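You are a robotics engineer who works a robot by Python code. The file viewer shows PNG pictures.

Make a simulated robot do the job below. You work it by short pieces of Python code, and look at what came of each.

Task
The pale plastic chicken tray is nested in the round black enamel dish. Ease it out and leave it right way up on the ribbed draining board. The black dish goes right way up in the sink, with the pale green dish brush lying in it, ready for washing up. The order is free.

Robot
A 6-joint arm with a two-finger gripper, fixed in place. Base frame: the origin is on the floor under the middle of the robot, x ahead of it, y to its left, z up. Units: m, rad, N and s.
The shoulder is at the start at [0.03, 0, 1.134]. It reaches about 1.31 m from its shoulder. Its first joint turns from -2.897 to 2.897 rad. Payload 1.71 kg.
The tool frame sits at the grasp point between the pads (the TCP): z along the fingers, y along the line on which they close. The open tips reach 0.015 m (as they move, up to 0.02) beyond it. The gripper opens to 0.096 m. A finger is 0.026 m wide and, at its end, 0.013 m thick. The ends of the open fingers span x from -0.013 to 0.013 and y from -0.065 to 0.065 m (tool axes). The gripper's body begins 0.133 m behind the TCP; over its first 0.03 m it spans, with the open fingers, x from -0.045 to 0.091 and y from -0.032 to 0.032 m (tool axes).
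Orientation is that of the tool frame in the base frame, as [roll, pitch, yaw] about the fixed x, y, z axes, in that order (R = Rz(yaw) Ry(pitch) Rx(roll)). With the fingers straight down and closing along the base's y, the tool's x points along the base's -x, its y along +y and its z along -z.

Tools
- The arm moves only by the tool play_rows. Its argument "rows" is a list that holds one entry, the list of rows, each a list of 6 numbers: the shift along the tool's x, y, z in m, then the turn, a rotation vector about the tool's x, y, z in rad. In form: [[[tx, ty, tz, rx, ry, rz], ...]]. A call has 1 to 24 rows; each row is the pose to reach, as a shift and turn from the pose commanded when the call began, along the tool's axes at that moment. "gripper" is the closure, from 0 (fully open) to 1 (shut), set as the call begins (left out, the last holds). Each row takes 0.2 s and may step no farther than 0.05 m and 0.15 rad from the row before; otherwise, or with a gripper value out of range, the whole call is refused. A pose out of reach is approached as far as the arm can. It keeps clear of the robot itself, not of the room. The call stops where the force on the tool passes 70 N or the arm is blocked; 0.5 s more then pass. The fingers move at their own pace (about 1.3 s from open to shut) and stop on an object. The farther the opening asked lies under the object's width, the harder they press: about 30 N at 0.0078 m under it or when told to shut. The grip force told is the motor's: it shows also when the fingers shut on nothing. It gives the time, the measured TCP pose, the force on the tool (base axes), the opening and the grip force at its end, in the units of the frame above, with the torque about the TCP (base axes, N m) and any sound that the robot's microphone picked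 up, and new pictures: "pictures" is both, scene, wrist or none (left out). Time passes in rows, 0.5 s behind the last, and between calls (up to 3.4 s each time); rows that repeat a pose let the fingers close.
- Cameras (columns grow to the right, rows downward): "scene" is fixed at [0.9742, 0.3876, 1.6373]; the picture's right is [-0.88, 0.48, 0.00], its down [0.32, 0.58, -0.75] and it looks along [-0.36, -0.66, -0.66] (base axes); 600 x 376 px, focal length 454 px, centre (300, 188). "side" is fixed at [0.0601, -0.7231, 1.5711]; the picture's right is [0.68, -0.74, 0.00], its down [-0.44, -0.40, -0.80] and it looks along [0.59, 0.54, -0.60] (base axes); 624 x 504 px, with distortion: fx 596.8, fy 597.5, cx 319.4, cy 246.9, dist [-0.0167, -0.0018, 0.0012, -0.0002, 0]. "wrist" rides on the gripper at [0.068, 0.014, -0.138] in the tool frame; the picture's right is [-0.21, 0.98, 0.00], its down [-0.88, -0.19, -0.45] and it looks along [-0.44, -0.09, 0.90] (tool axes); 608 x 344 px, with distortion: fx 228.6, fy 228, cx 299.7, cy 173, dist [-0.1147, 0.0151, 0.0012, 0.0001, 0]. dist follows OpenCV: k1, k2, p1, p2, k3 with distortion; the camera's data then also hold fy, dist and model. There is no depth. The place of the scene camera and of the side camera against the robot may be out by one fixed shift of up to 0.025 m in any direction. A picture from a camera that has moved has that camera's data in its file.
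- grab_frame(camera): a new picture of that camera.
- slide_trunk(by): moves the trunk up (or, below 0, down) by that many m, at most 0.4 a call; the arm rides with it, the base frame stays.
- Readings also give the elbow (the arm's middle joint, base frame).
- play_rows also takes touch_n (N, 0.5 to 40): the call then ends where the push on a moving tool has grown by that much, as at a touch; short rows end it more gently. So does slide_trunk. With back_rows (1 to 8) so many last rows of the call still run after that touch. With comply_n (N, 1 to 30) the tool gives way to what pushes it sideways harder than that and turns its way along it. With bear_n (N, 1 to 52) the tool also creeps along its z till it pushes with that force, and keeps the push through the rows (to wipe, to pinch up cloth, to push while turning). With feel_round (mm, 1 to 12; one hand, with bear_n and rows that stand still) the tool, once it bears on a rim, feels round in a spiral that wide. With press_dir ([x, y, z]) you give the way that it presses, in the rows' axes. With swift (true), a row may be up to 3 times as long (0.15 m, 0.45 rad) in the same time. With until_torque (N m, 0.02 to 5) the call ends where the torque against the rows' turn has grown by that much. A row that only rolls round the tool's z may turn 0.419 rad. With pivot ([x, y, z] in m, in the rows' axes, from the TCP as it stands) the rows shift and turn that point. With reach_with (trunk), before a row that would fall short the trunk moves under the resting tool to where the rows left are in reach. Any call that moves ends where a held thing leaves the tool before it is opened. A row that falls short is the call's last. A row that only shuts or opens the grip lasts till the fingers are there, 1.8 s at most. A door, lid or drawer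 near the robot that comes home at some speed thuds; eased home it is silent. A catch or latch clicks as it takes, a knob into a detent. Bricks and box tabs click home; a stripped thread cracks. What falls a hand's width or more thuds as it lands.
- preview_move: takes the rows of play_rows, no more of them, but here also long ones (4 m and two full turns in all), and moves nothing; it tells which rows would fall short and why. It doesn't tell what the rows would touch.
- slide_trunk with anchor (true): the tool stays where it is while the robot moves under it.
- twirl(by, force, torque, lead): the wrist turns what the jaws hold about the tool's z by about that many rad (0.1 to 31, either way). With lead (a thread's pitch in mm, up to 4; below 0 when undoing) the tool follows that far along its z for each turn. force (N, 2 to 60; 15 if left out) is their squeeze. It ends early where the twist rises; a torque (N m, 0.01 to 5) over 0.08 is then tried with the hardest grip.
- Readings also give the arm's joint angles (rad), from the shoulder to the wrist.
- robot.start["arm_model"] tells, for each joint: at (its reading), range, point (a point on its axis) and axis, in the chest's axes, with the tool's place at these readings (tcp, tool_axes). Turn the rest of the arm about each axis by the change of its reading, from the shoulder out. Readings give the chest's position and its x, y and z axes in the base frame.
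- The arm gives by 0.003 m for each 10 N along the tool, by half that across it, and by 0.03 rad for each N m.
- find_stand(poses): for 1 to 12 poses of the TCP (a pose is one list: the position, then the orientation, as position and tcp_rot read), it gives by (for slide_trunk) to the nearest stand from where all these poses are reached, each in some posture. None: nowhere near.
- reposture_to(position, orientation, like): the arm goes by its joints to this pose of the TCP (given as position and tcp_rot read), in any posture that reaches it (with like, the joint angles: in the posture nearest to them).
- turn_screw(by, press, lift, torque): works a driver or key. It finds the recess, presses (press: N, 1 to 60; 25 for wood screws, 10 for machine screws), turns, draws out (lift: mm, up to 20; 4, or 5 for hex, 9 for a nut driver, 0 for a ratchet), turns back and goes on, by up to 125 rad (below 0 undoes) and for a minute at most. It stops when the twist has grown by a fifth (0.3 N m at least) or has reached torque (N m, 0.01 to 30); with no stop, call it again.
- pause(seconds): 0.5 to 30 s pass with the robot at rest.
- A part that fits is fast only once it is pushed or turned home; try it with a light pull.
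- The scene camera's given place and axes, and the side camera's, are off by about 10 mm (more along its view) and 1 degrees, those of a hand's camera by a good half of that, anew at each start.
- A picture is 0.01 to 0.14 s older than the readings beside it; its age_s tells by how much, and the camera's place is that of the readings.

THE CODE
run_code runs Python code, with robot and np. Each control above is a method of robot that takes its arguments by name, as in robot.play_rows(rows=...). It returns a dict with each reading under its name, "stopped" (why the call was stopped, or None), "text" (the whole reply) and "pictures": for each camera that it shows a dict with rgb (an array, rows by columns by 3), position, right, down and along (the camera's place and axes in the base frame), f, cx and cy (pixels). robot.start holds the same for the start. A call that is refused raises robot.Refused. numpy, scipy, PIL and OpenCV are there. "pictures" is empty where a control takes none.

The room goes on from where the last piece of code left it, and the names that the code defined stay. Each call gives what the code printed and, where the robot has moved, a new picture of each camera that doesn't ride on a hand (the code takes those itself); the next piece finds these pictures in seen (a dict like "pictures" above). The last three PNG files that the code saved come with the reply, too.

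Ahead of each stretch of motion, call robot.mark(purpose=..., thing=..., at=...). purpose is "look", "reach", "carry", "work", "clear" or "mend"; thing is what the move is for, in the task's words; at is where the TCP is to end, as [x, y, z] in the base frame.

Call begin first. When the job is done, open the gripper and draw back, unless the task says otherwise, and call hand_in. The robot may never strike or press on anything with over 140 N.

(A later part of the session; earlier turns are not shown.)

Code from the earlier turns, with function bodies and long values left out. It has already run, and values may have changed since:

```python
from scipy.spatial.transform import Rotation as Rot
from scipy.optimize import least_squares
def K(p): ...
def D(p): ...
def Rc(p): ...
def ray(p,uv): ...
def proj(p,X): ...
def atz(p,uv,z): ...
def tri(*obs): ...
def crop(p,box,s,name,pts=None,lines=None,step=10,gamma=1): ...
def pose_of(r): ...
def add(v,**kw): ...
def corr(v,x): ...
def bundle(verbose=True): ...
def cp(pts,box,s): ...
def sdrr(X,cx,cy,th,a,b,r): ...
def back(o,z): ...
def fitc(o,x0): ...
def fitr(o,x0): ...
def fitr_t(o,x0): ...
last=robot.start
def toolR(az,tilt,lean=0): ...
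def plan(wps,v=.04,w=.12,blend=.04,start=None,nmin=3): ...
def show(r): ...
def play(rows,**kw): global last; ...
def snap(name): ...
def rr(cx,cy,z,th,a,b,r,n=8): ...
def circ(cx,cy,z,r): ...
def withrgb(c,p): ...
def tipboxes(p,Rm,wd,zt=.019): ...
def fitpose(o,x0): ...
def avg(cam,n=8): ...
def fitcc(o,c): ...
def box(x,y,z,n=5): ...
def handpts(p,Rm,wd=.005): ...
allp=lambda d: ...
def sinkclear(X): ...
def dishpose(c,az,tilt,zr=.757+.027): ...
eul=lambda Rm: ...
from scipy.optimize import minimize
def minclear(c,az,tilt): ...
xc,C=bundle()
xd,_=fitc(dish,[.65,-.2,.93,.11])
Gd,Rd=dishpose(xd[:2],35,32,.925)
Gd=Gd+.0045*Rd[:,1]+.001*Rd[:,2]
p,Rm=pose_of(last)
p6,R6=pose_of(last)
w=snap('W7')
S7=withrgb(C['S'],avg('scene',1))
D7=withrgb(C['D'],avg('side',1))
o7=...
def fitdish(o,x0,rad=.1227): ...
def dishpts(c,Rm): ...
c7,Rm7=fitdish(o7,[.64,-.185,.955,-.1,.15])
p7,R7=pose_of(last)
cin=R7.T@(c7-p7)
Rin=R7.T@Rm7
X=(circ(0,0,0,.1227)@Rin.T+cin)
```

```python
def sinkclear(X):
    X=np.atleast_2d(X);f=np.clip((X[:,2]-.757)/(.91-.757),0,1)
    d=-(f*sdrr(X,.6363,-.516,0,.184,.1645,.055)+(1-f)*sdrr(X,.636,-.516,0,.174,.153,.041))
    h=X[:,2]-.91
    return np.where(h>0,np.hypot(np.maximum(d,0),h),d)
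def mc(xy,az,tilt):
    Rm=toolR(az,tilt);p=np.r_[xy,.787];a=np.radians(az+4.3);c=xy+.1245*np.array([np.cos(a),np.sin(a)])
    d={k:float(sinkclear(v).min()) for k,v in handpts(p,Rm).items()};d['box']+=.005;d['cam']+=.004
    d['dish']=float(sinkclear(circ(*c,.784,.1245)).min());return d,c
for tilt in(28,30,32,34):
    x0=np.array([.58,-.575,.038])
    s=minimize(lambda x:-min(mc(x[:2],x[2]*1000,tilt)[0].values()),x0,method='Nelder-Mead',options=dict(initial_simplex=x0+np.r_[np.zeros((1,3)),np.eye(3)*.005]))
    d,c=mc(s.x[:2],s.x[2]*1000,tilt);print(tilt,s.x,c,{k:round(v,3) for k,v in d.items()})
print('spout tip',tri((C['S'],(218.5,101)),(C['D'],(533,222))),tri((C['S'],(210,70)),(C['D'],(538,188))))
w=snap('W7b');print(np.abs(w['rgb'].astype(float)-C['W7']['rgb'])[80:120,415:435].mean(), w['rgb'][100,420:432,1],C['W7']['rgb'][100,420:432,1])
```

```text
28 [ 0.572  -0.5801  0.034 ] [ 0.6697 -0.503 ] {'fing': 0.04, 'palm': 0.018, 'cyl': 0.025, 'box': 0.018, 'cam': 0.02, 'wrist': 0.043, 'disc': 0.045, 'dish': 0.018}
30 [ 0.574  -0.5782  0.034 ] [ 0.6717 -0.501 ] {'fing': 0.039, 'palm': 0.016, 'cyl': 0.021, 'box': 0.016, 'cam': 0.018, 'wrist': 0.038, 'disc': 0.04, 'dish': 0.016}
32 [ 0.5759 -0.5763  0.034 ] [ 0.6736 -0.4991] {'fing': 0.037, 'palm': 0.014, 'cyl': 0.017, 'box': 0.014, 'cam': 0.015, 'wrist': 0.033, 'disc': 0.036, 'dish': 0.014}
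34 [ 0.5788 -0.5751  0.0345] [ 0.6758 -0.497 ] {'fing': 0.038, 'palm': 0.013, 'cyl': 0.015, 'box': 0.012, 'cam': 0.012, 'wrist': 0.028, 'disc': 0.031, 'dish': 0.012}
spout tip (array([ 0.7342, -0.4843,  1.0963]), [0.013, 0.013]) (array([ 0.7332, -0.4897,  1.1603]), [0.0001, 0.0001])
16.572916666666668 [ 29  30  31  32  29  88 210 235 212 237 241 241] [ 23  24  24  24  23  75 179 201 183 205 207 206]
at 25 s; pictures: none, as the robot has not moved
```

```python
Rs=toolR(34,31.5);Ps=np.array([.575,-.577,.787])
robot.mark(purpose='carry',thing='round black enamel dish',at=Ps.tolist())
rows=plan([(p7+[.002,-.02,.04],Rs),([.575,-.577,1.025],Rs),([.575,-.577,.985],Rs)],v=.022,blend=.02)
print(len(rows))
r=play(rows)
w=snap('W8');p,Rm=pose_of(last);ring=circ(0,0,0,.1227)@(Rm@Rin).T+p+Rm@cin
sk=rr(.6363,-.516,.91,0,.1866,.167,.056)
crop(w,(0,0,608,344),2,'a.png',step=20,gamma=.7,lines=[(proj(w,ring),'lime'),(proj(w,sk),'red')])
S8=withrgb(C['S'],avg('scene',1));D8=withrgb(C['D'],avg('side',1))
crop(S8,(150,40,360,220),5,'b.png',gamma=.6,lines=[(proj(S8,ring),'lime')]);crop(D8,(300,220,624,504),3,'c.png',gamma=.6,lines=[(proj(D8,ring),'lime')])
```

```text
20
time: 29.9
position: [0.5747, -0.5773, 0.9838]
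tcp_rot: [2.589, -0.003, 2.164]
wrist_force: [0.2, 0.3, -3.1]
ft_torque: [-0.21, 0.26, -0.01]
grip_width: 0.0037
finger_force: 27.5
joint angles: [1.002, 0.716, 0.0, 2.293, 0.567, 1.58, -0.023]
elbow: [0.2065, -0.274, 1.5126]
joints allow a turn about the tool's z of: [2.967, -2.967]
trunk travel left (down, up): [-0.301, 0.089]
chest position: [0.0183, 0.0005, 1.1329]
chest axes: [[0.9999, 0.0, -0.0158], [0.0, 1.0, 0.0003], [0.0158, -0.0003, 0.9999]]
axes y [0.7066 0.4745 0.5249] z [ 0.4338  0.2955 -0.8512]
at 30 s; pictures: scene, side, a.png, b.png, c.png
```

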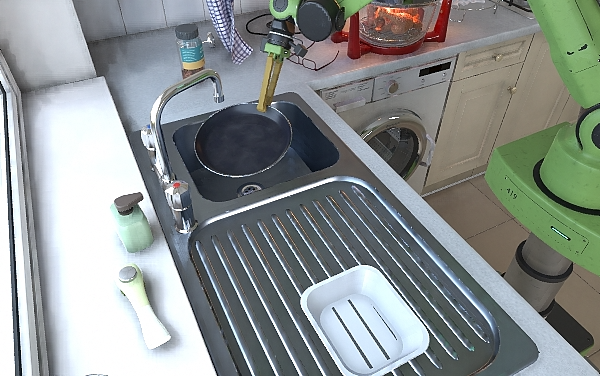

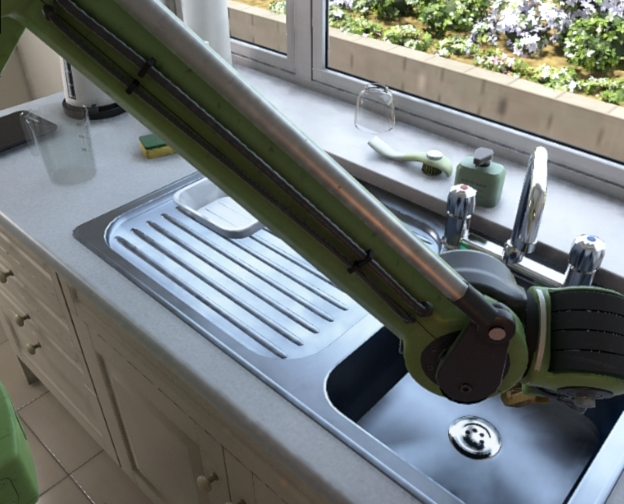

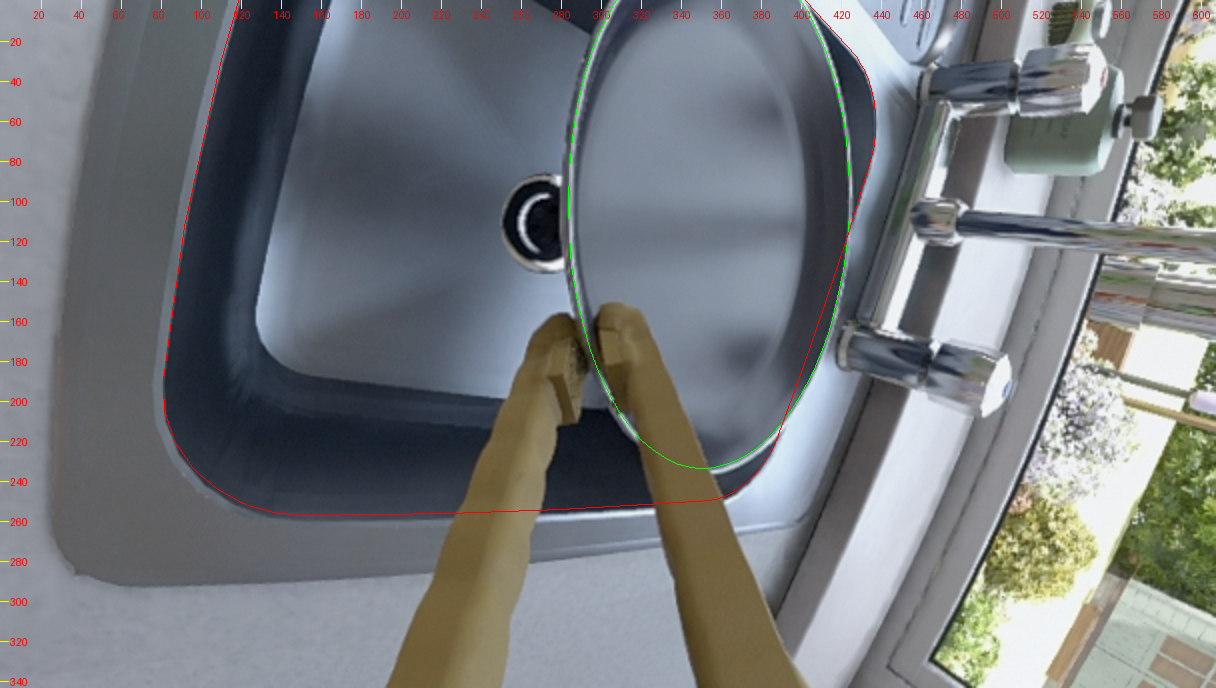

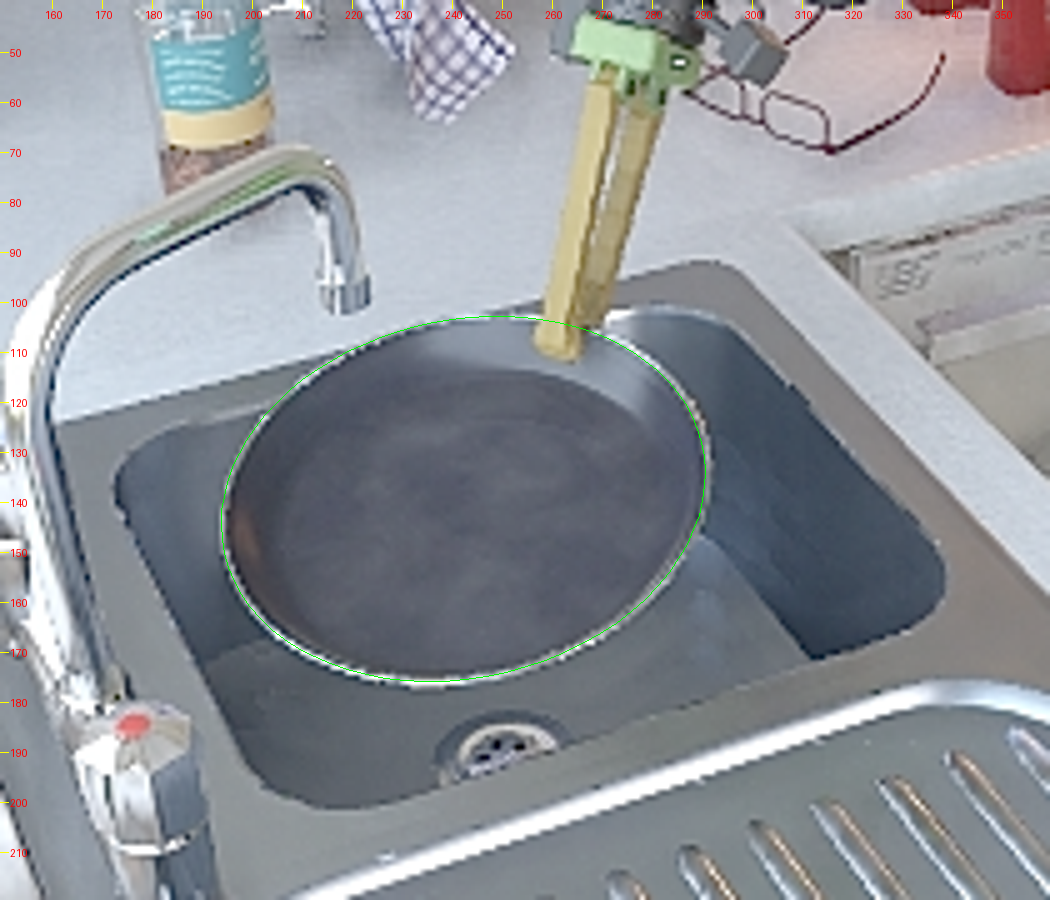

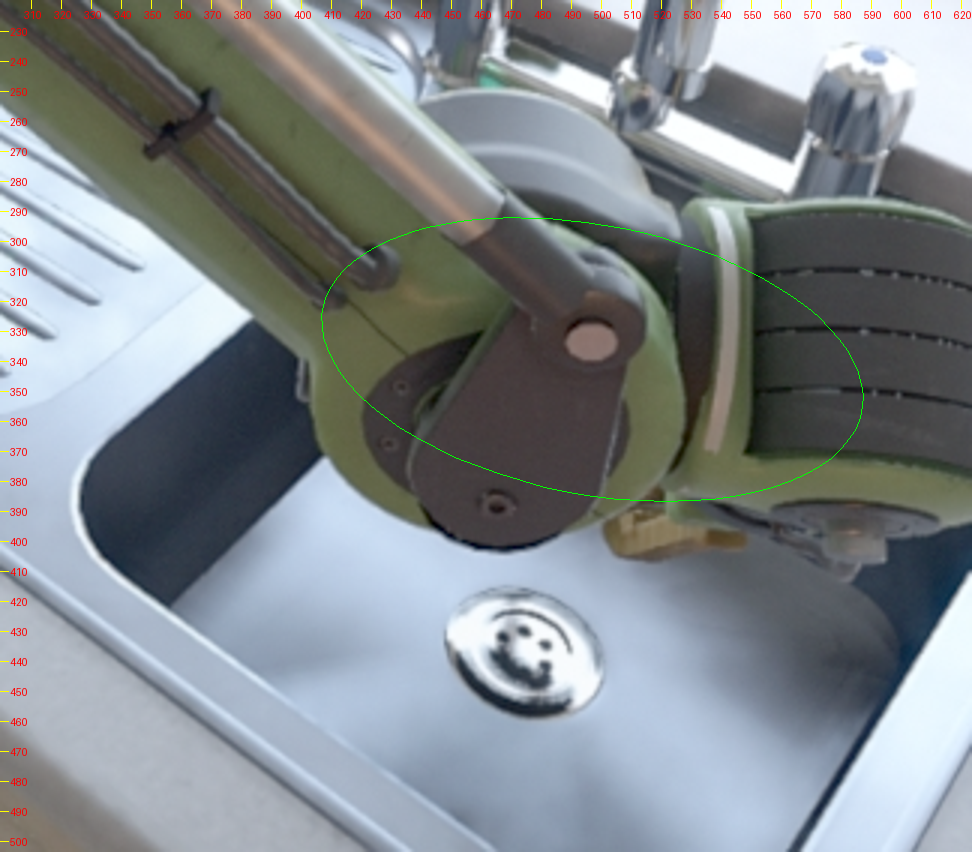

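```python
r=play(plan([([.575,-.578,.845],Rs)],v=.018))
if r['stopped'] is None and r['wrist_force'][2]<0:
    r=play(plan([([.574,-.578,.778],Rs)],v=.005),touch_n=6)
w=snap('W9');p,Rm=pose_of(last)
crop(w,(0,0,608,344),2,'a.png',step=20,gamma=.7)
S9=withrgb(C['S'],avg('scene',1));D9=withrgb(C['D'],avg('side',1))
crop(S9,(150,40,360,220),5,'b.png',gamma=.6);crop(D9,(300,220,624,504),3,'c.png',gamma=.6)
```

```text
time: 32.4
position: [0.5753, -0.5757, 0.844]
tcp_rot: [2.589, -0.003, 2.164]
wrist_force: [0.2, -0.1, -3.0]
ft_torque: [-0.25, 0.29, 0.01]
grip_width: 0.0037
finger_force: 28.2
joint angles: [0.998, 0.923, 0.0, 2.498, 0.567, 1.578, -0.021]
elbow: [0.2457, -0.3347, 1.434]
joints allow a turn about the tool's z of: [2.967, -2.967]
trunk travel left (down, up): [-0.301, 0.089]
chest position: [0.0183, 0.0007, 1.1329]
chest axes: [[0.9999, 0.0, -0.0158], [0.0, 1.0, 0.0001], [0.0158, -0.0001, 0.9999]]
axes y [0.7066 0.4745 0.5249] z [ 0.4338  0.2955 -0.8512]
time: 35.9
position: [0.5729, -0.5795, 0.7802]
tcp_rot: [2.592, 0.008, 2.16]
wrist_force: [-1.9, -1.3, 2.1]
ft_torque: [0.06, -0.11, 0.01]
grip_width: 0.0036
finger_force: 27.3
joint angles: [1.002, 1.028, 0.0, 2.576, 0.565, 1.567, -0.026]
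elbow: [0.2602, -0.3586, 1.3908]
joints allow a turn about the tool's z of: [2.967, -2.967]
trunk travel left (down, up): [-0.301, 0.089]
chest position: [0.0181, 0.0007, 1.1329]
chest axes: [[0.9999, 0.0, -0.0156], [0.0, 1.0, 0.0001], [0.0156, -0.0001, 0.9999]]
axes y [0.7066 0.4773 0.5223] z [ 0.4381  0.2846 -0.8527]
at 36 s; pictures: scene, side, a.png, b.png, c.png
```

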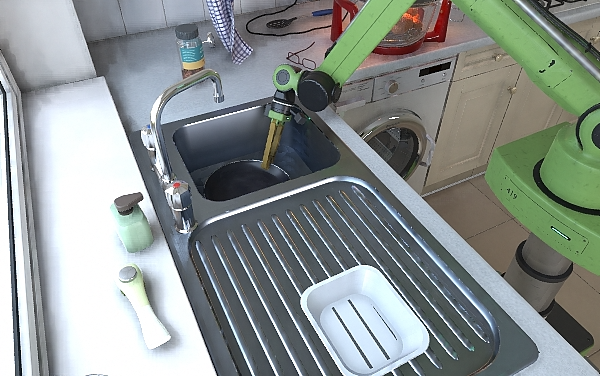

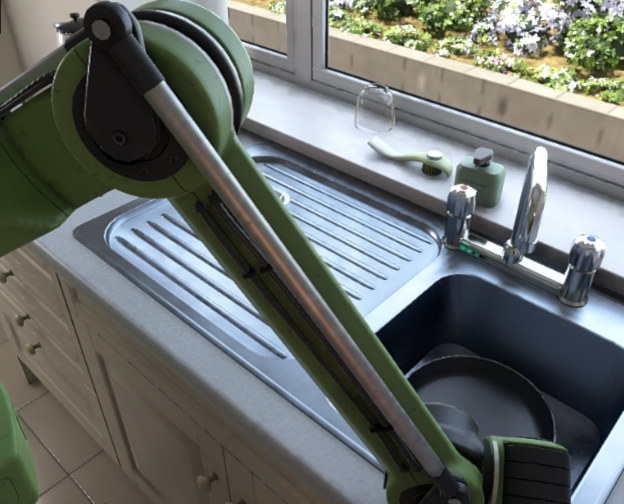

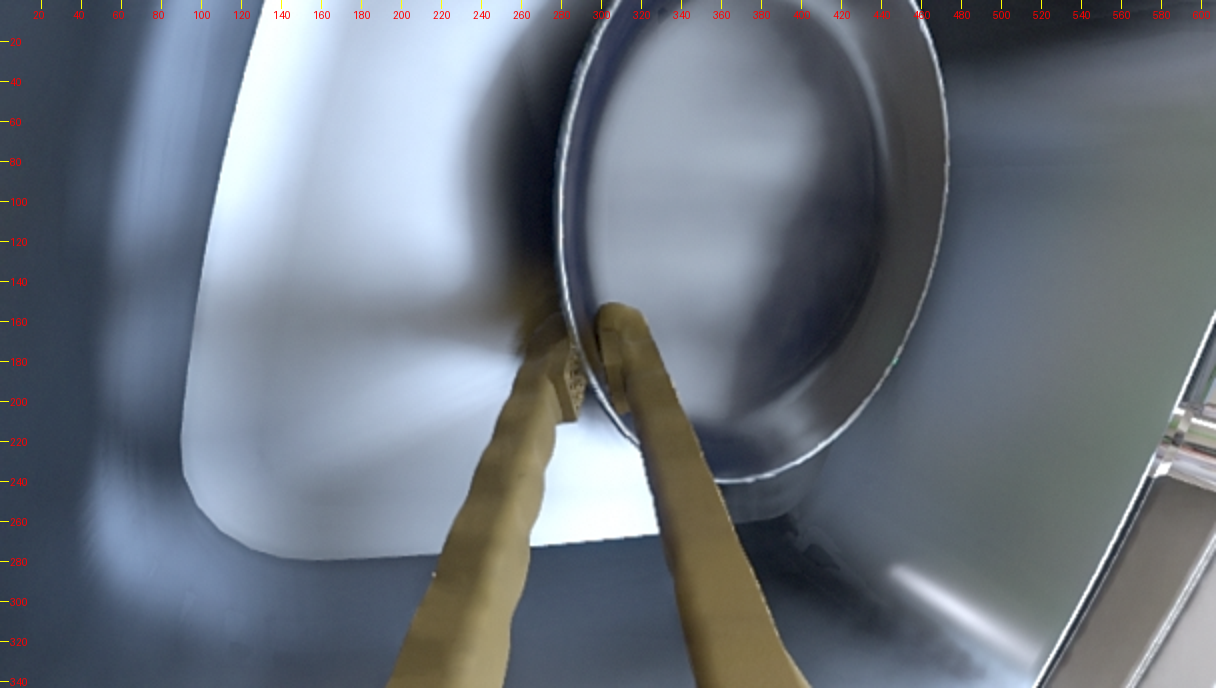

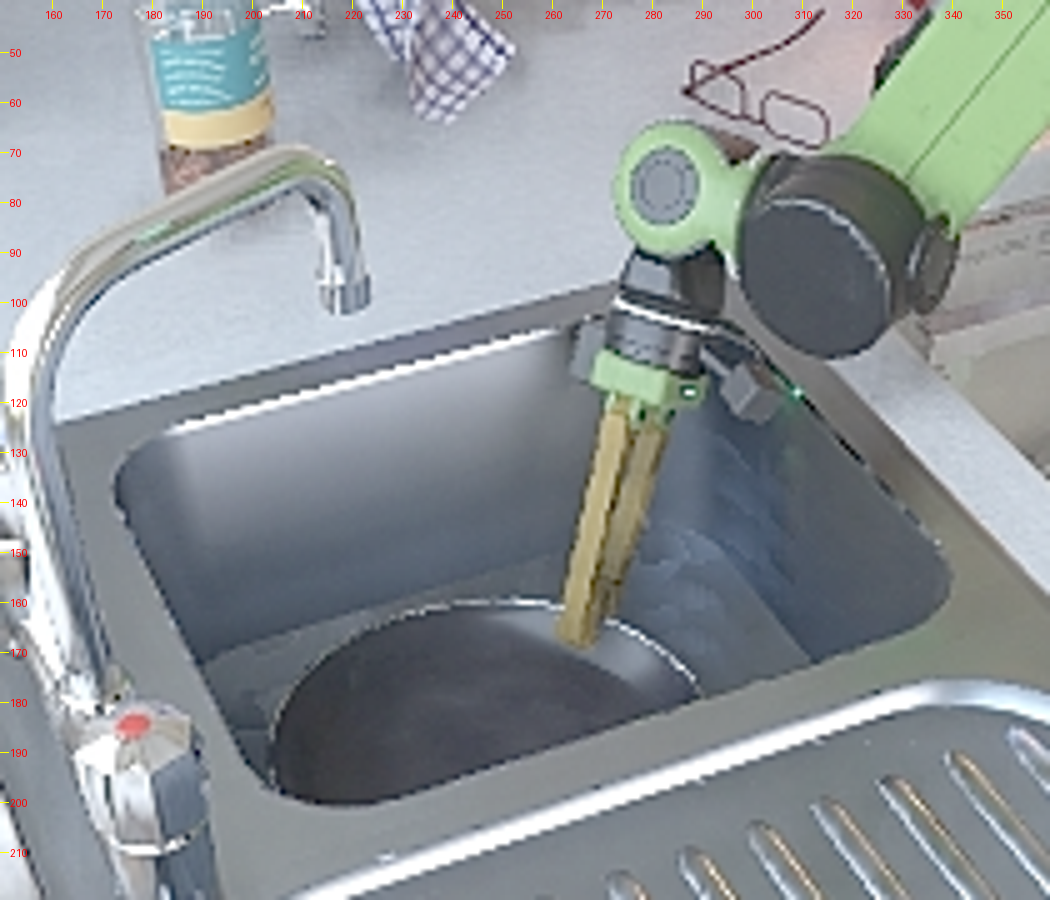

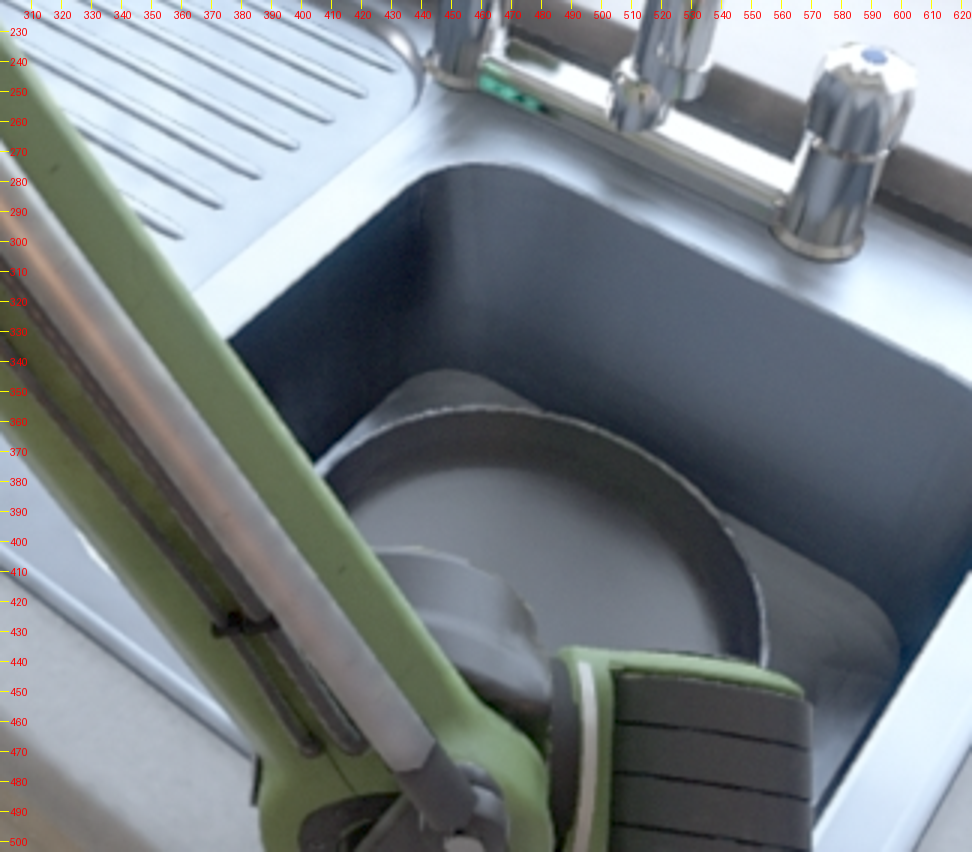

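```python
o9={'S':cp([(272,750),(290,690),(350,635),(430,607),(510,600),(630,627),(690,680)],(150,40),5),
'D':cp([(330,455),(400,420),(480,407),(570,420),(660,460),(730,530),(765,620)],(300,220),3),
'W9':cp([(590,30),(568,120),(560,220),(568,330),(615,420),(740,481),(820,450),(890,365),(935,255),(948,150),(935,45)],(0,0),2)}
c9,Rm9=fitdish(o9,[.67,-.5,.78,.01,.01])
b=(460,55)
pts={'nose':[(C['D'],(448.5,176)),(C['W5'],cp([(162,678)],b,5)[0]),(C['W1'],(530.5,134))],
'neck':[(C['S'],(142.5,307)),(C['D'],(403,156.3)),(C['W5'],cp([(271,442)],b,5)[0]),(C['W1'],(552.5,74.5))],
'bend':[(C['S'],(147.5,318)),(C['D'],(392.5,154.5)),(C['W5'],cp([(275,368)],b,5)[0])],
'mid':[(C['S'],(135.5,292)),(C['D'],(416,156)),(C['W5'],cp([(277,520)],b,5)[0])],
'bristle':[(C['D'],(431,171)),(C['W5'],cp([(190,595)],b,5)[0])],
'pump':[(C['S'],(123,201)),(C['D'],(483.5,151)),(C['W5'],cp([(335,940)],b,5)[0])],
'glass top':[(C['D'],(376,86)),(C['W5'],cp([(645,190)],b,5)[0])],
'glass base':[(C['D'],(374,122)),(C['W5'],cp([(387,180)],b,5)[0]),(C['W4'],(577,78))]}
B={}
for k,o in pts.items(): B[k],e=tri(*o);print(k,B[k],e)
for uv,z in [((118,284),.98),((143,279),.98),((126,295),.975),((145.5,290),.975),((133,305),.965),((148,300),.965),((136.5,311),.96),((151,307),.96),((140,322),.956),((158,317),.956),((148,348),.98),((170.5,336),.98)]:
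    print(uv,atz(C['S'],uv,z))
print('sill edge',[atz(C['S'],uv,.948) for uv in[(150,195),(216,372),(22,95),(48,372)]])
for zz in(1.095,1.1,1.105):print('tip',atz(C['S'],(218.5,101),zz),proj(C['D'],atz(C['S'],(218.5,101),zz)))
print('spout base',tri((C['S'],(166,178)),(C['D'],(512,252)),(C['W5'],(423,288))))
```

```text
c [ 0.665  -0.5016  0.7828] n [-0.0289  0.0077  0.9996] tilt 1.7122656893839698 az 165.13433833058647 rms px 0.9098546500177257
nose [ 1.0141 -0.2108  0.9539] [0.0003, 0.0005, 0.0007]
neck [ 1.0041 -0.1071  0.9655] [0.0039, 0.0024, 0.0018, 0.0002]
bend [ 1.0008 -0.0812  0.9615] [0.0071, 0.0012, 0.006]
mid [ 1.0079 -0.136   0.9752] [0.0028, 0.0024, 0.0008]
bristle [ 1.0056 -0.1744  0.9545] [0.0003, 0.0003]
pump [ 0.9838 -0.287   1.0486] [0.0028, 0.0027, 0.0045]
glass top [1.109  0.0541 1.0457] [0.0001, 0.0001]
glass base [1.1052 0.051  0.9566] [0.003, 0.0019, 0.0019]
(118, 284) [ 1.0327 -0.1651  0.98  ]
(143, 279) [ 0.9919 -0.1564  0.98  ]
(126, 295) [ 1.0254 -0.1402  0.975 ]
(145.5, 290) [ 0.9935 -0.1356  0.975 ]
(133, 305) [ 1.0197 -0.1226  0.965 ]
(148, 300) [ 0.9947 -0.1212  0.965 ]
(136.5, 311) [ 1.0173 -0.1119  0.96  ]
(151, 307) [ 0.9936 -0.1088  0.96  ]
(140, 322) [ 1.017  -0.0912  0.956 ]
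(158, 317) [ 0.9879 -0.0871  0.956 ]
(148, 348) [ 1.0146 -0.0238  0.98  ]
(170.5, 336) [ 0.9783 -0.0282  0.98  ]
sill edge [array([ 0.9279, -0.3997,  0.948 ]), array([0.9321, 0.0432, 0.948 ]), array([ 1.153 , -0.9697,  0.948 ]), array([ 1.1635, -0.0733,  0.948 ])]
tip [ 0.7296 -0.4669  1.095 ] [[510.7966 224.53  ]]
tip [ 0.7318 -0.459   1.1   ] [[507.0355 218.6541]]
tip [ 0.7341 -0.4512  1.105 ] [[503.2973 212.8156]]
spout base (array([ 0.8793, -0.4277,  0.9489]), [0.0079, 0.0056, 0.0027])
at 36 s; pictures: none, as the robot has not moved
```

```python
tip,_=tri((C['S'],(218.5,101)),(C['D'],(525,249)));print(tip,_)
def seg(X,a,b):
    a,b=np.array(a),np.array(b);t=np.clip((X-a)@(b-a)/((b-a)@(b-a)),0,1);return np.linalg.norm(X-a-np.outer(t,b-a),axis=1)
caps={'spout':[(tip,tip+[0,0,.07],.014),(tip+[0,0,.075],(.88,-.42,1.14),.02),((.88,-.42,1.14),(.88,-.42,.91),.02)],
'taps':[((.88,-.314,.91),(.88,-.314,1.01),.028),((.88,-.52,.91),(.88,-.52,1.01),.028)],
'soap':[((.98,-.287,.95),(.98,-.287,1.03),.045)],'glass':[((1.107,.052,.95),(1.107,.052,1.02),.042)],'tray':[((.675,.04,.86),(.675,.085,.86),.12)]}
def pathclear(rows,extra=None,wd=.03):
    p0,R0=pose_of(last);best={}
    Q=np.array([[0]*6]+rows)
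    for i in np.arange(0,len(Q)-.9,.5):
        q=(Q[int(np.floor(i))]+Q[int(np.ceil(i))])/2
        p=p0+R0@q[:3];Rm=R0@Rot.from_rotvec(q[3:]).as_matrix();parts=handpts(p,Rm,wd)
        if extra is not None: parts['held']=extra@Rm.T+p
        for k,X in parts.items():
            ds={n:min((seg(X,a,b)-r).min() for a,b,r in cs) for n,cs in caps.items()}
            ds['sink']=sinkclear(X).min();ds['window']=(1.15-X[:,0]).min()
            ds['sill']=np.hypot(np.maximum(.928-X[:,0],0),np.maximum(X[:,2]-.95,0)).min()
            for n,d in ds.items():
                if d<best.get(n,(9,))[0]: best[n]=(round(float(d),3),k,float(i))
    return best
p9,R9=pose_of(last)
Rb=toolR(5.3,0,-15);Gb=np.array([1.0062,-.119,.975])
wp=[(p9-.055*R9[:,2],R9),([.56,-.54,1.02],toolR(28,22,-3)),([.70,-.20,1.085],toolR(14,8,-10)),(Gb-.11*Rb[:,2],Rb),(Gb-.065*Rb[:,2],Rb)]
rows=plan(wp,v=.048,blend=.12);print(len(rows),pathclear(rows,wd=.05));print(robot.preview_move(rows=[rows])['text'])
print(np.array(rows)[:5])
```

```text
[ 0.7202 -0.4979  1.0745] [0.0008, 0.0008]
23 {'spout': (0.089, 'fing', 8.5), 'taps': (0.128, 'fing', 15.5), 'soap': (0.112, 'fing', 18.5), 'glass': (0.11, 'cam', 23.0), 'tray': (0.178, 'fing', 16.5), 'sink': (0.003, 'cam', 0.0), 'window': (0.105, 'fing', 23.0), 'sill': (0.066, 'fing', 23.0)}
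every row is in reach
[[ 0.      0.     -0.0158  0.      0.      0.    ]
 [ 0.0007  0.0024 -0.0464  0.003  -0.0016  0.0016]
 [ 0.0076  0.0268 -0.0836  0.0335 -0.018   0.0177]
 [ 0.0166  0.0587 -0.1176  0.0732 -0.0393  0.0388]
 [ 0.0266  0.091  -0.1487  0.1126 -0.0608  0.0601]]
at 36 s; pictures: scene, side
```

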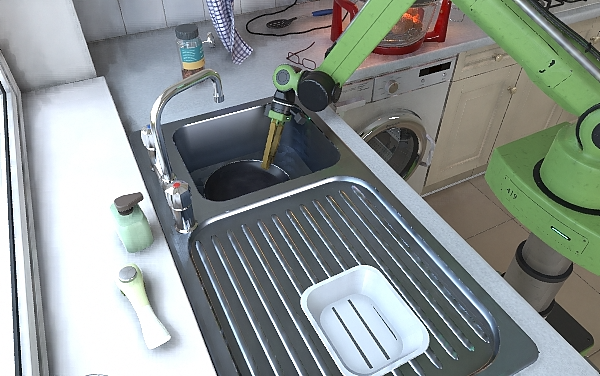

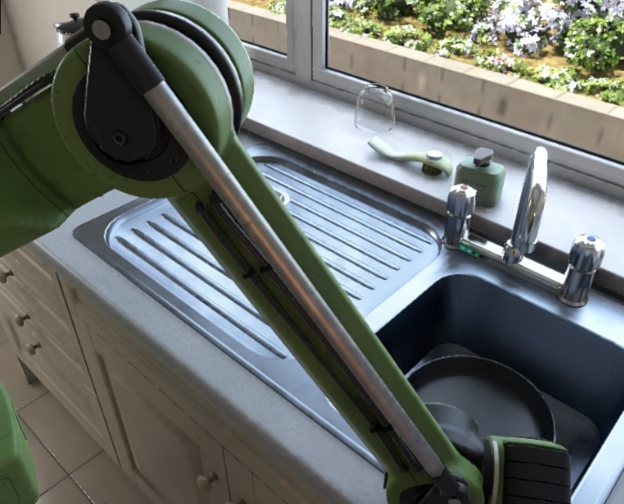

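```python
robot.mark(purpose='clear',thing='round black enamel dish',at=(p9+R9@[0,.012,-.06]).tolist())
r=play([[0,.0005,-.0008,0,0,0],[0,.001,-.0016,0,0,0],[0,.0015,-.003,0,0,0],[0,.002,-.008,0,0,0],[0,.002,-.02,0,0,0],[0,.004,-.038,0,0,0],[0,.012,-.06,0,0,0]],gripper=.82)
if r['stopped'] is None and abs(r['wrist_force'][2])<1.8:
    robot.mark(purpose='reach',thing='pale green dish brush',at=Gb.tolist())
    rows=plan(wp[1:],v=.046,blend=.12);print(len(rows),pathclear(rows,wd=.055))
    r=play(rows,gripper=.43)
w=snap('W10');crop(w,(0,0,608,344),2,'a.png',step=20,pts=proj(w,[B['nose'],B['neck'],B['mid'],[1.0128,-.1711,.9919],[.9967,-.0239,.9806],Gb]))
```

```text
time: 38.2
position: [0.5561, -0.5905, 0.8381]
tcp_rot: [2.591, 0.007, 2.159]
wrist_force: [-1.1, -0.3, 0.6]
ft_torque: [-0.01, 0.02, -0.01]
grip_width: 0.0168
finger_force: 0.1
joint angles: [1.028, 0.934, 0.0, 2.508, 0.562, 1.583, -0.049]
elbow: [0.2389, -0.344, 1.4303]
joints allow a turn about the tool's z of: [2.967, -2.967]
trunk travel left (down, up): [-0.301, 0.089]
chest position: [0.0183, 0.0006, 1.1328]
chest axes: [[0.9999, 0.0, -0.0158], [0.0, 1.0, 0.0002], [0.0158, -0.0002, 0.9999]]
axes y [0.707  0.4759 0.5232] z [ 0.4386  0.2853 -0.8522]
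23 {'spout': (0.087, 'fing', 7.0), 'taps': (0.128, 'fing', 15.5), 'soap': (0.112, 'fing', 18.0), 'glass': (0.11, 'fing', 22.0), 'tray': (0.177, 'fing', 16.0), 'sink': (0.025, 'palm', 0.0), 'window': (0.102, 'fing', 23.0), 'sill': (0.066, 'fing', 23.0)}
time: 43.4
position: [1.0029, -0.1015, 1.0348]
tcp_rot: [-3.14, 0.263, 1.669]
wrist_force: [-0.1, -0.1, 0.3]
ft_torque: [-0.02, -0.01, 0.0]
grip_width: 0.0547
finger_force: 0.0
joint angles: [0.038, 0.949, 0.0, 1.857, -0.26, 1.524, 1.445]
elbow: [0.4349, -0.0165, 1.4235]
joints allow a turn about the tool's z of: [1.571, -4.363]
trunk travel left (down, up): [-0.301, 0.089]
chest position: [0.0184, 0.0008, 1.1329]
chest axes: [[0.9999, 0.0, -0.0158], [0.0, 1.0, 0.0], [0.0158, 0.0, 0.9999]]
axes y [ 0.9952  0.0976 -0.0015] z [ 0.0239 -0.2589 -0.9656]
at 43 s; pictures: scene, side, a.png
```

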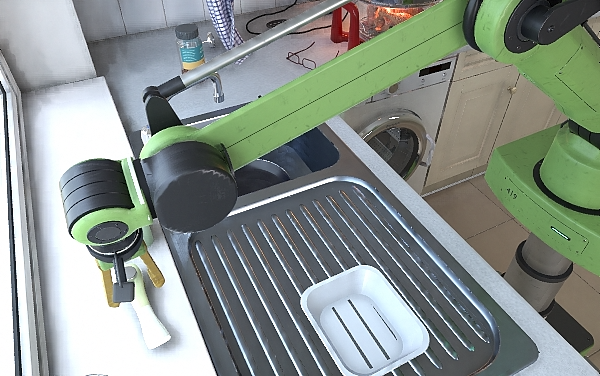

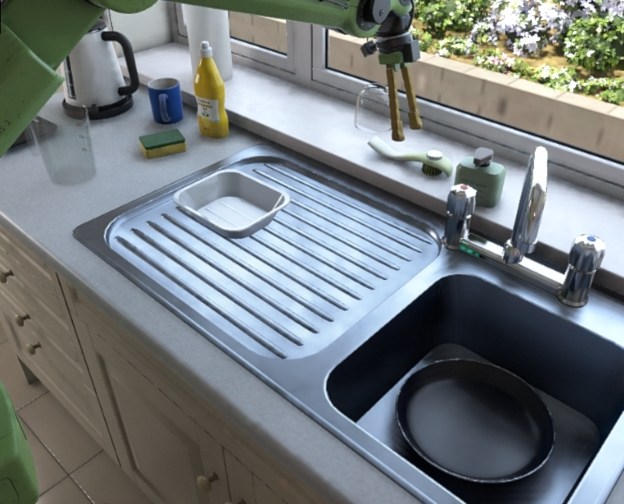

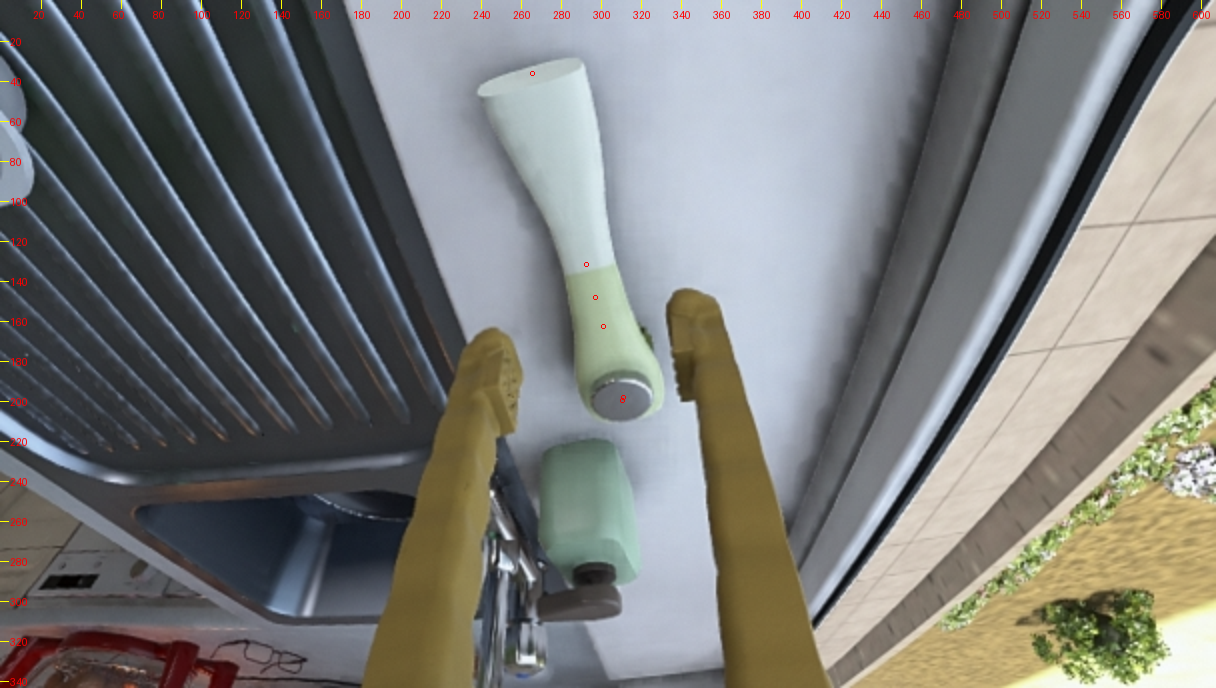

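```python
D10=withrgb(C['D'],seen['side'])
Gb=np.array([1.0062,-.1195,.9765])
robot.mark(purpose='reach',thing='pale green dish brush',at=Gb.tolist())
r=play(plan([(Gb,Rb)],v=.016))
if r['stopped'] is None and np.linalg.norm(r['wrist_force'])<3:
    r=play([[0]*6],gripper=.86)
w=snap('W11');crop(w,(180,0,420,300),4,'a.png',step=20)
crop(D10,(370,330,590,504),5,'b.png',gamma=.6)
```

```text
time: 45.1
position: [1.0063, -0.1202, 0.9788]
tcp_rot: [-3.14, 0.261, 1.669]
wrist_force: [0.7, 0.2, 0.9]
ft_torque: [-0.03, -0.02, -0.01]
grip_width: 0.0547
finger_force: 0.0
joint angles: [0.058, 1.007, 0.0, 1.934, -0.258, 1.518, 1.426]
elbow: [0.4507, -0.0267, 1.4016]
joints allow a turn about the tool's z of: [1.571, -4.363]
trunk travel left (down, up): [-0.301, 0.089]
chest position: [0.0184, 0.0008, 1.1329]
chest axes: [[0.9999, 0.0, -0.0158], [0.0, 1.0, 0.0], [0.0158, 0.0, 0.9999]]
axes y [ 0.9952  0.0976 -0.0015] z [ 0.0237 -0.257  -0.9661]
time: 46.3
position: [1.0064, -0.1204, 0.9785]
tcp_rot: [-3.139, 0.261, 1.669]
wrist_force: [-0.7, 0.6, 0.2]
mean force: [0.24, 0.18, -0.15]
ft_torque: [0.01, 0.01, -0.03]
grip_width: 0.0262
finger_force: 30.3
joint angles: [0.058, 1.009, 0.0, 1.934, -0.26, 1.52, 1.426]
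elbow: [0.4538, -0.0233, 1.4018]
joints allow a turn about the tool's z of: [1.571, -4.363]
trunk travel left (down, up): [-0.301, 0.089]
chest position: [0.0185, 0.0008, 1.1329]
chest axes: [[0.9999, 0.0, -0.0159], [0.0, 1.0, 0.0], [0.0159, 0.0, 0.9999]]
axes y [ 0.9952  0.0974 -0.0025] z [ 0.0227 -0.2571 -0.9661]
at 46 s; pictures: scene, side, a.png, b.png
```

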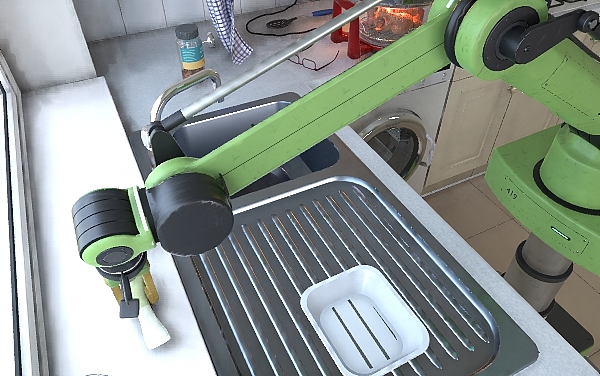

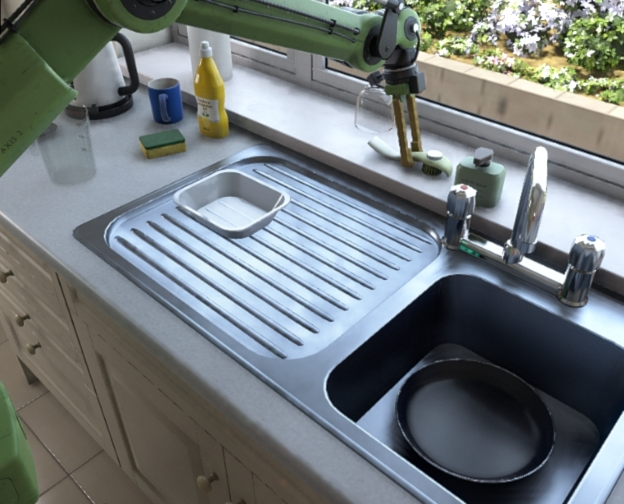

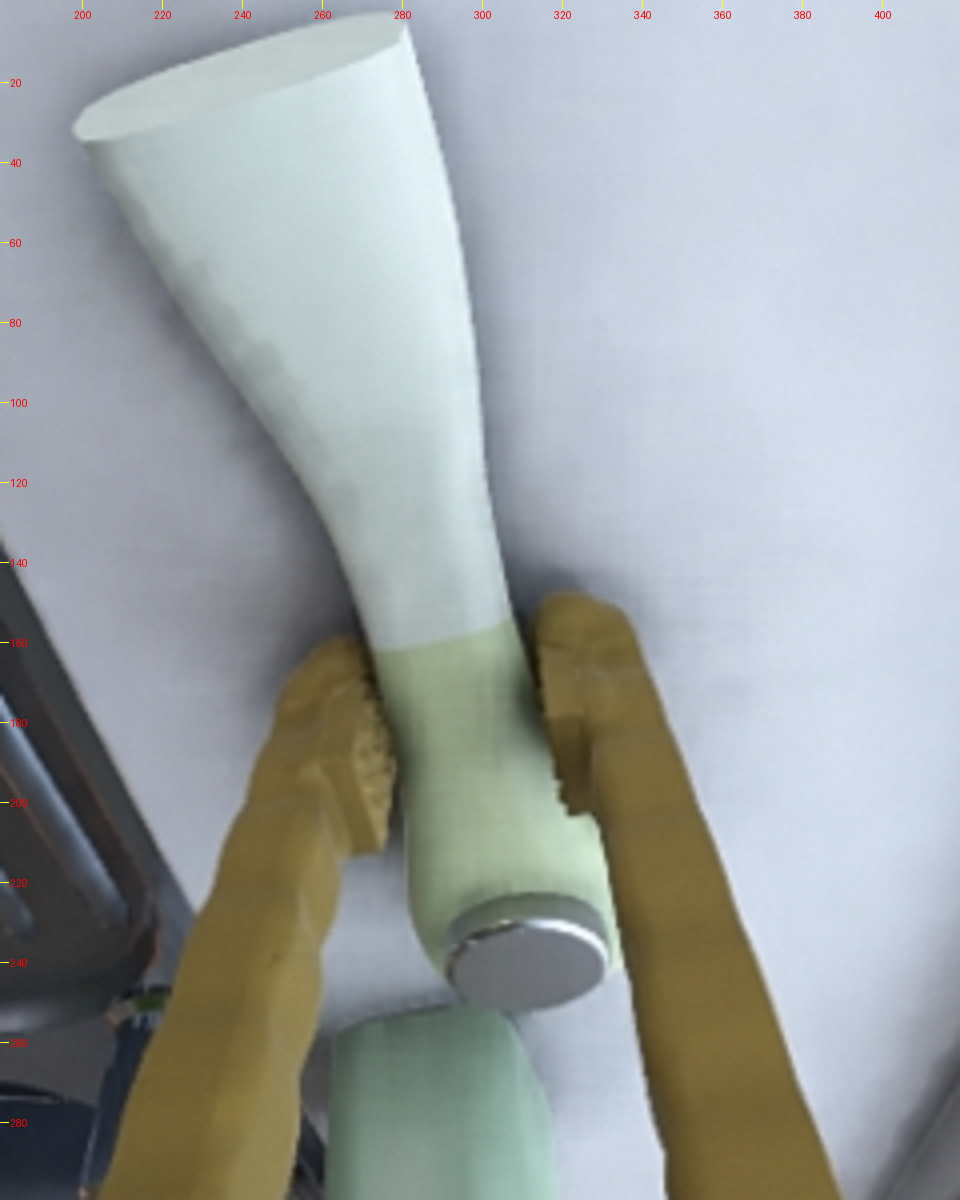

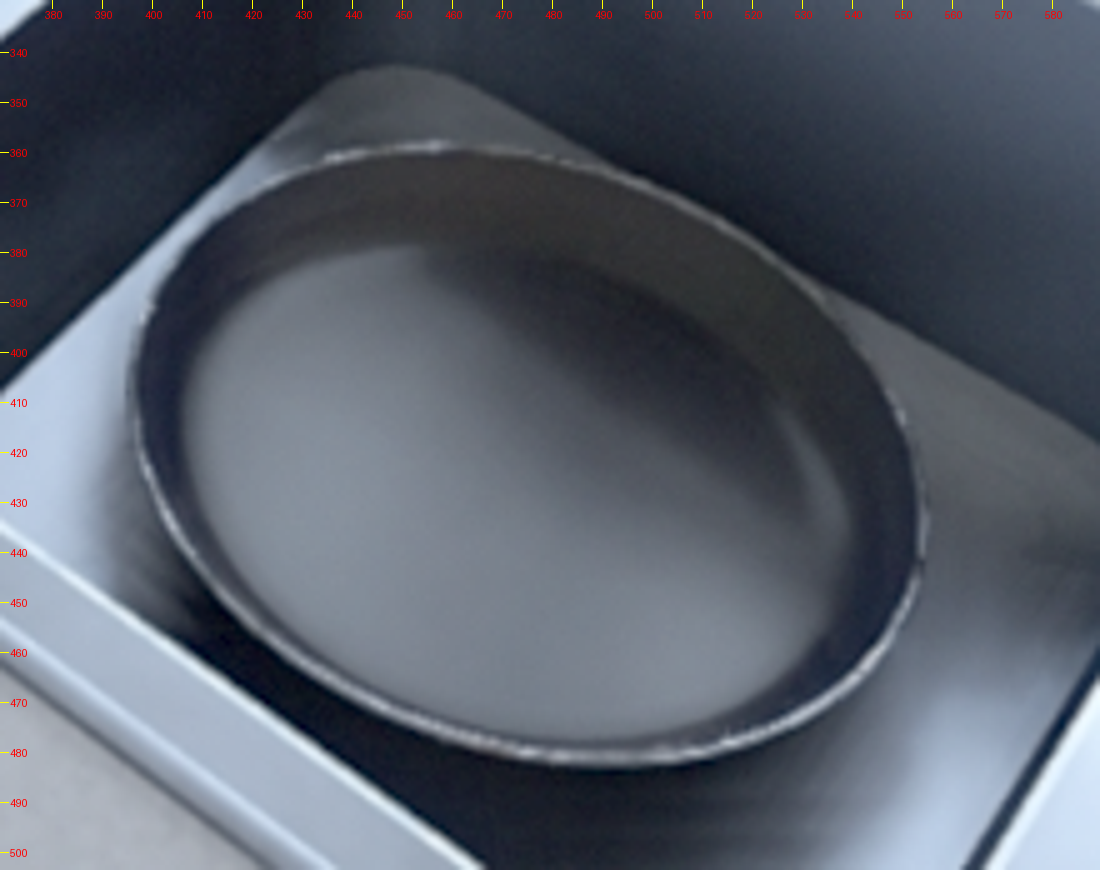

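```python
o10={'D':cp([(132,400),(150,305),(220,213),(330,158),(440,146),(600,170),(760,245),(870,360),(925,510),(885,645),(780,728),(600,760),(450,735),(300,665),(185,540)],(370,330),5)}
c10,Rm10=fitdish(o10,[.665,-.5,.78,.01,.01])
print(least_squares(lambda x:np.linalg.norm(back(o10,.780)[:,:2]-x[:2],axis=1)-x[2],[.66,-.5,.12]).x)
p11,R11=pose_of(last)
brush=np.array([np.array(q)+[dx,0,dz] for q in [B['nose']+[0,0,.005],B['nose']+[0,0,.025],B['bristle']+[0,0,.005],[1.0128,-.171,.985],B['neck'],B['bend'],[.9967,-.024,.98]] for dx in(-.02,.02) for dz in(-.009,.009)])
bin_=(brush-p11)@R11
Rq=toolR(70,0,-15);tl=np.array([np.cos(np.radians(160)),np.sin(np.radians(160)),0])
Q=np.array([.665,-.502,.785])+.009*tl
wp=[(p11+[-.01,0,.085],R11),([.66,-.24,1.03],toolR(50,0,-15)),([.615,-.475,.98],Rq),(Q+[0,0,.07],Rq),(Q+[0,0,.022],Rq)]
rows=plan(wp,v=.043,blend=.12);print(len(rows),pathclear(rows,extra=bin_));print(robot.preview_move(rows=[rows])['text'])
print(np.array([p11+R11@np.array(q[:3]) for q in rows]).round(3))
print(robot.preview_move(rows=[plan([(Q-[0,0,.01],Rq)])])['text'])
```

```text
c [ 0.6684 -0.5011  0.7793] n [0.0347 0.0241 0.9991] tilt 2.422376892627021 az 34.770487413305496 rms px 0.30719253380705086
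[ 0.6671 -0.5017  0.1204]
23 {'spout': (0.054, 'box', 20.5), 'taps': (0.026, 'held', 7.0), 'soap': (0.013, 'held', 5.0), 'glass': (0.076, 'cam', 0.0), 'tray': (0.117, 'held', 9.0), 'sink': (0.04, 'held', 0.0), 'window': (0.104, 'wrist', 0.0), 'sill': (0.0, 'held', 0.0)}
every row is in reach
[[ 1.005 -0.12   0.992]
 [ 1.002 -0.12   1.02 ]
 [ 0.989 -0.124  1.051]
 [ 0.96  -0.133  1.06 ]
 [ 0.921 -0.147  1.056]
 [ 0.882 -0.161  1.052]
 [ 0.843 -0.175  1.048]
 [ 0.804 -0.189  1.044]
 [ 0.766 -0.203  1.041]
 [ 0.73  -0.219  1.036]
 [ 0.701 -0.241  1.031]
 [ 0.676 -0.267  1.025]
 [ 0.657 -0.297  1.018]
 [ 0.644 -0.332  1.01 ]
 [ 0.635 -0.371  1.002]
 [ 0.627 -0.411  0.994]
 [ 0.623 -0.446  0.98 ]
 [ 0.625 -0.47   0.958]
 [ 0.633 -0.485  0.926]
 [ 0.646 -0.493  0.888]
 [ 0.656 -0.498  0.848]
 [ 0.657 -0.499  0.821]
 [ 0.657 -0.499  0.807]]
every row is in reach
at 46 s; pictures: scene, side
```

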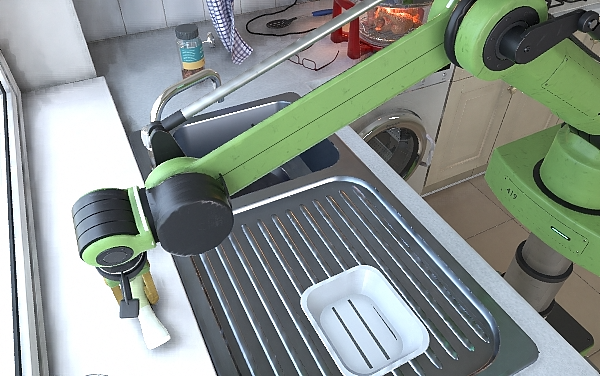

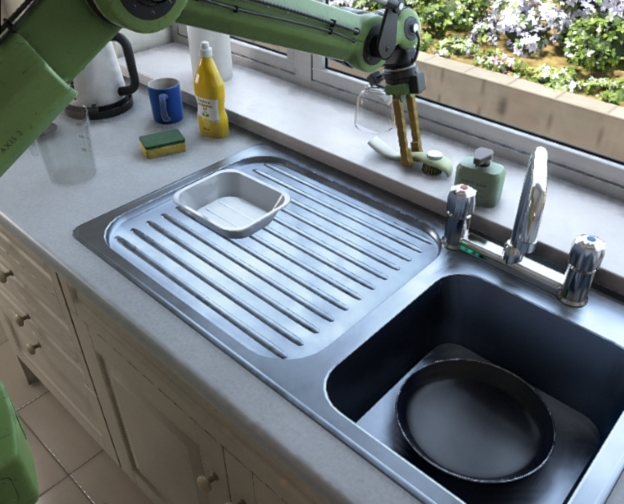

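```python
Q=np.array([.6665,-.5017,.785])+.009*tl
wp=[(p11+[-.01,.012,.085],R11),([.70,-.15,1.04],toolR(42,0,-15)),([.612,-.475,.98],Rq),(Q+[0,0,.07],Rq),(Q+[0,0,.025],Rq)]
rows=plan(wp,v=.044,blend=.12);pc=pathclear(rows,extra=bin_);print(len(rows),pc)
assert len(rows)<=24 and pc['soap'][0]>.028 and pc['taps'][0]>.04 and pc['spout'][0]>.04
robot.mark(purpose='carry',thing='pale green dish brush',at=Q.tolist())
r=play(rows)
w=snap('W12');crop(w,(0,0,608,344),2,'a.png',step=20,gamma=.7,lines=[(proj(w,circ(.6665,-.5017,.78,.1227)),'lime')])
crop(avg('side',1),(330,250,624,504),4,'b.png',gamma=.6)
```

```text
23 {'spout': (0.053, 'box', 20.5), 'taps': (0.069, 'held', 6.5), 'soap': (0.033, 'held', 0.0), 'glass': (0.076, 'cam', 0.0), 'tray': (0.087, 'held', 9.0), 'sink': (0.04, 'held', 0.0), 'window': (0.104, 'wrist', 0.0), 'sill': (0.0, 'held', 0.0)}
time: 51.3
position: [0.6564, -0.4952, 0.8086]
tcp_rot: [3.139, 0.262, 2.781]
wrist_force: [-0.1, 0.9, 0.0]
ft_torque: [0.02, 0.02, 0.01]
grip_width: 0.0262
finger_force: 29.6
joint angles: [0.712, 0.876, 0.0, 2.59, 0.106, 1.316, -0.367]
elbow: [0.3164, -0.2498, 1.4548]
joints allow a turn about the tool's z of: [3.316, -2.618]
trunk travel left (down, up): [-0.301, 0.089]
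chest position: [0.0184, 0.0005, 1.1329]
chest axes: [[0.9999, 0.0, -0.0158], [0.0, 1.0, 0.0002], [0.0158, -0.0002, 0.9999]]
axes y [0.3522 0.9359 0.0025] z [ 0.2433 -0.089  -0.9659]
at 51 s; pictures: scene, side, a.png, b.png
```

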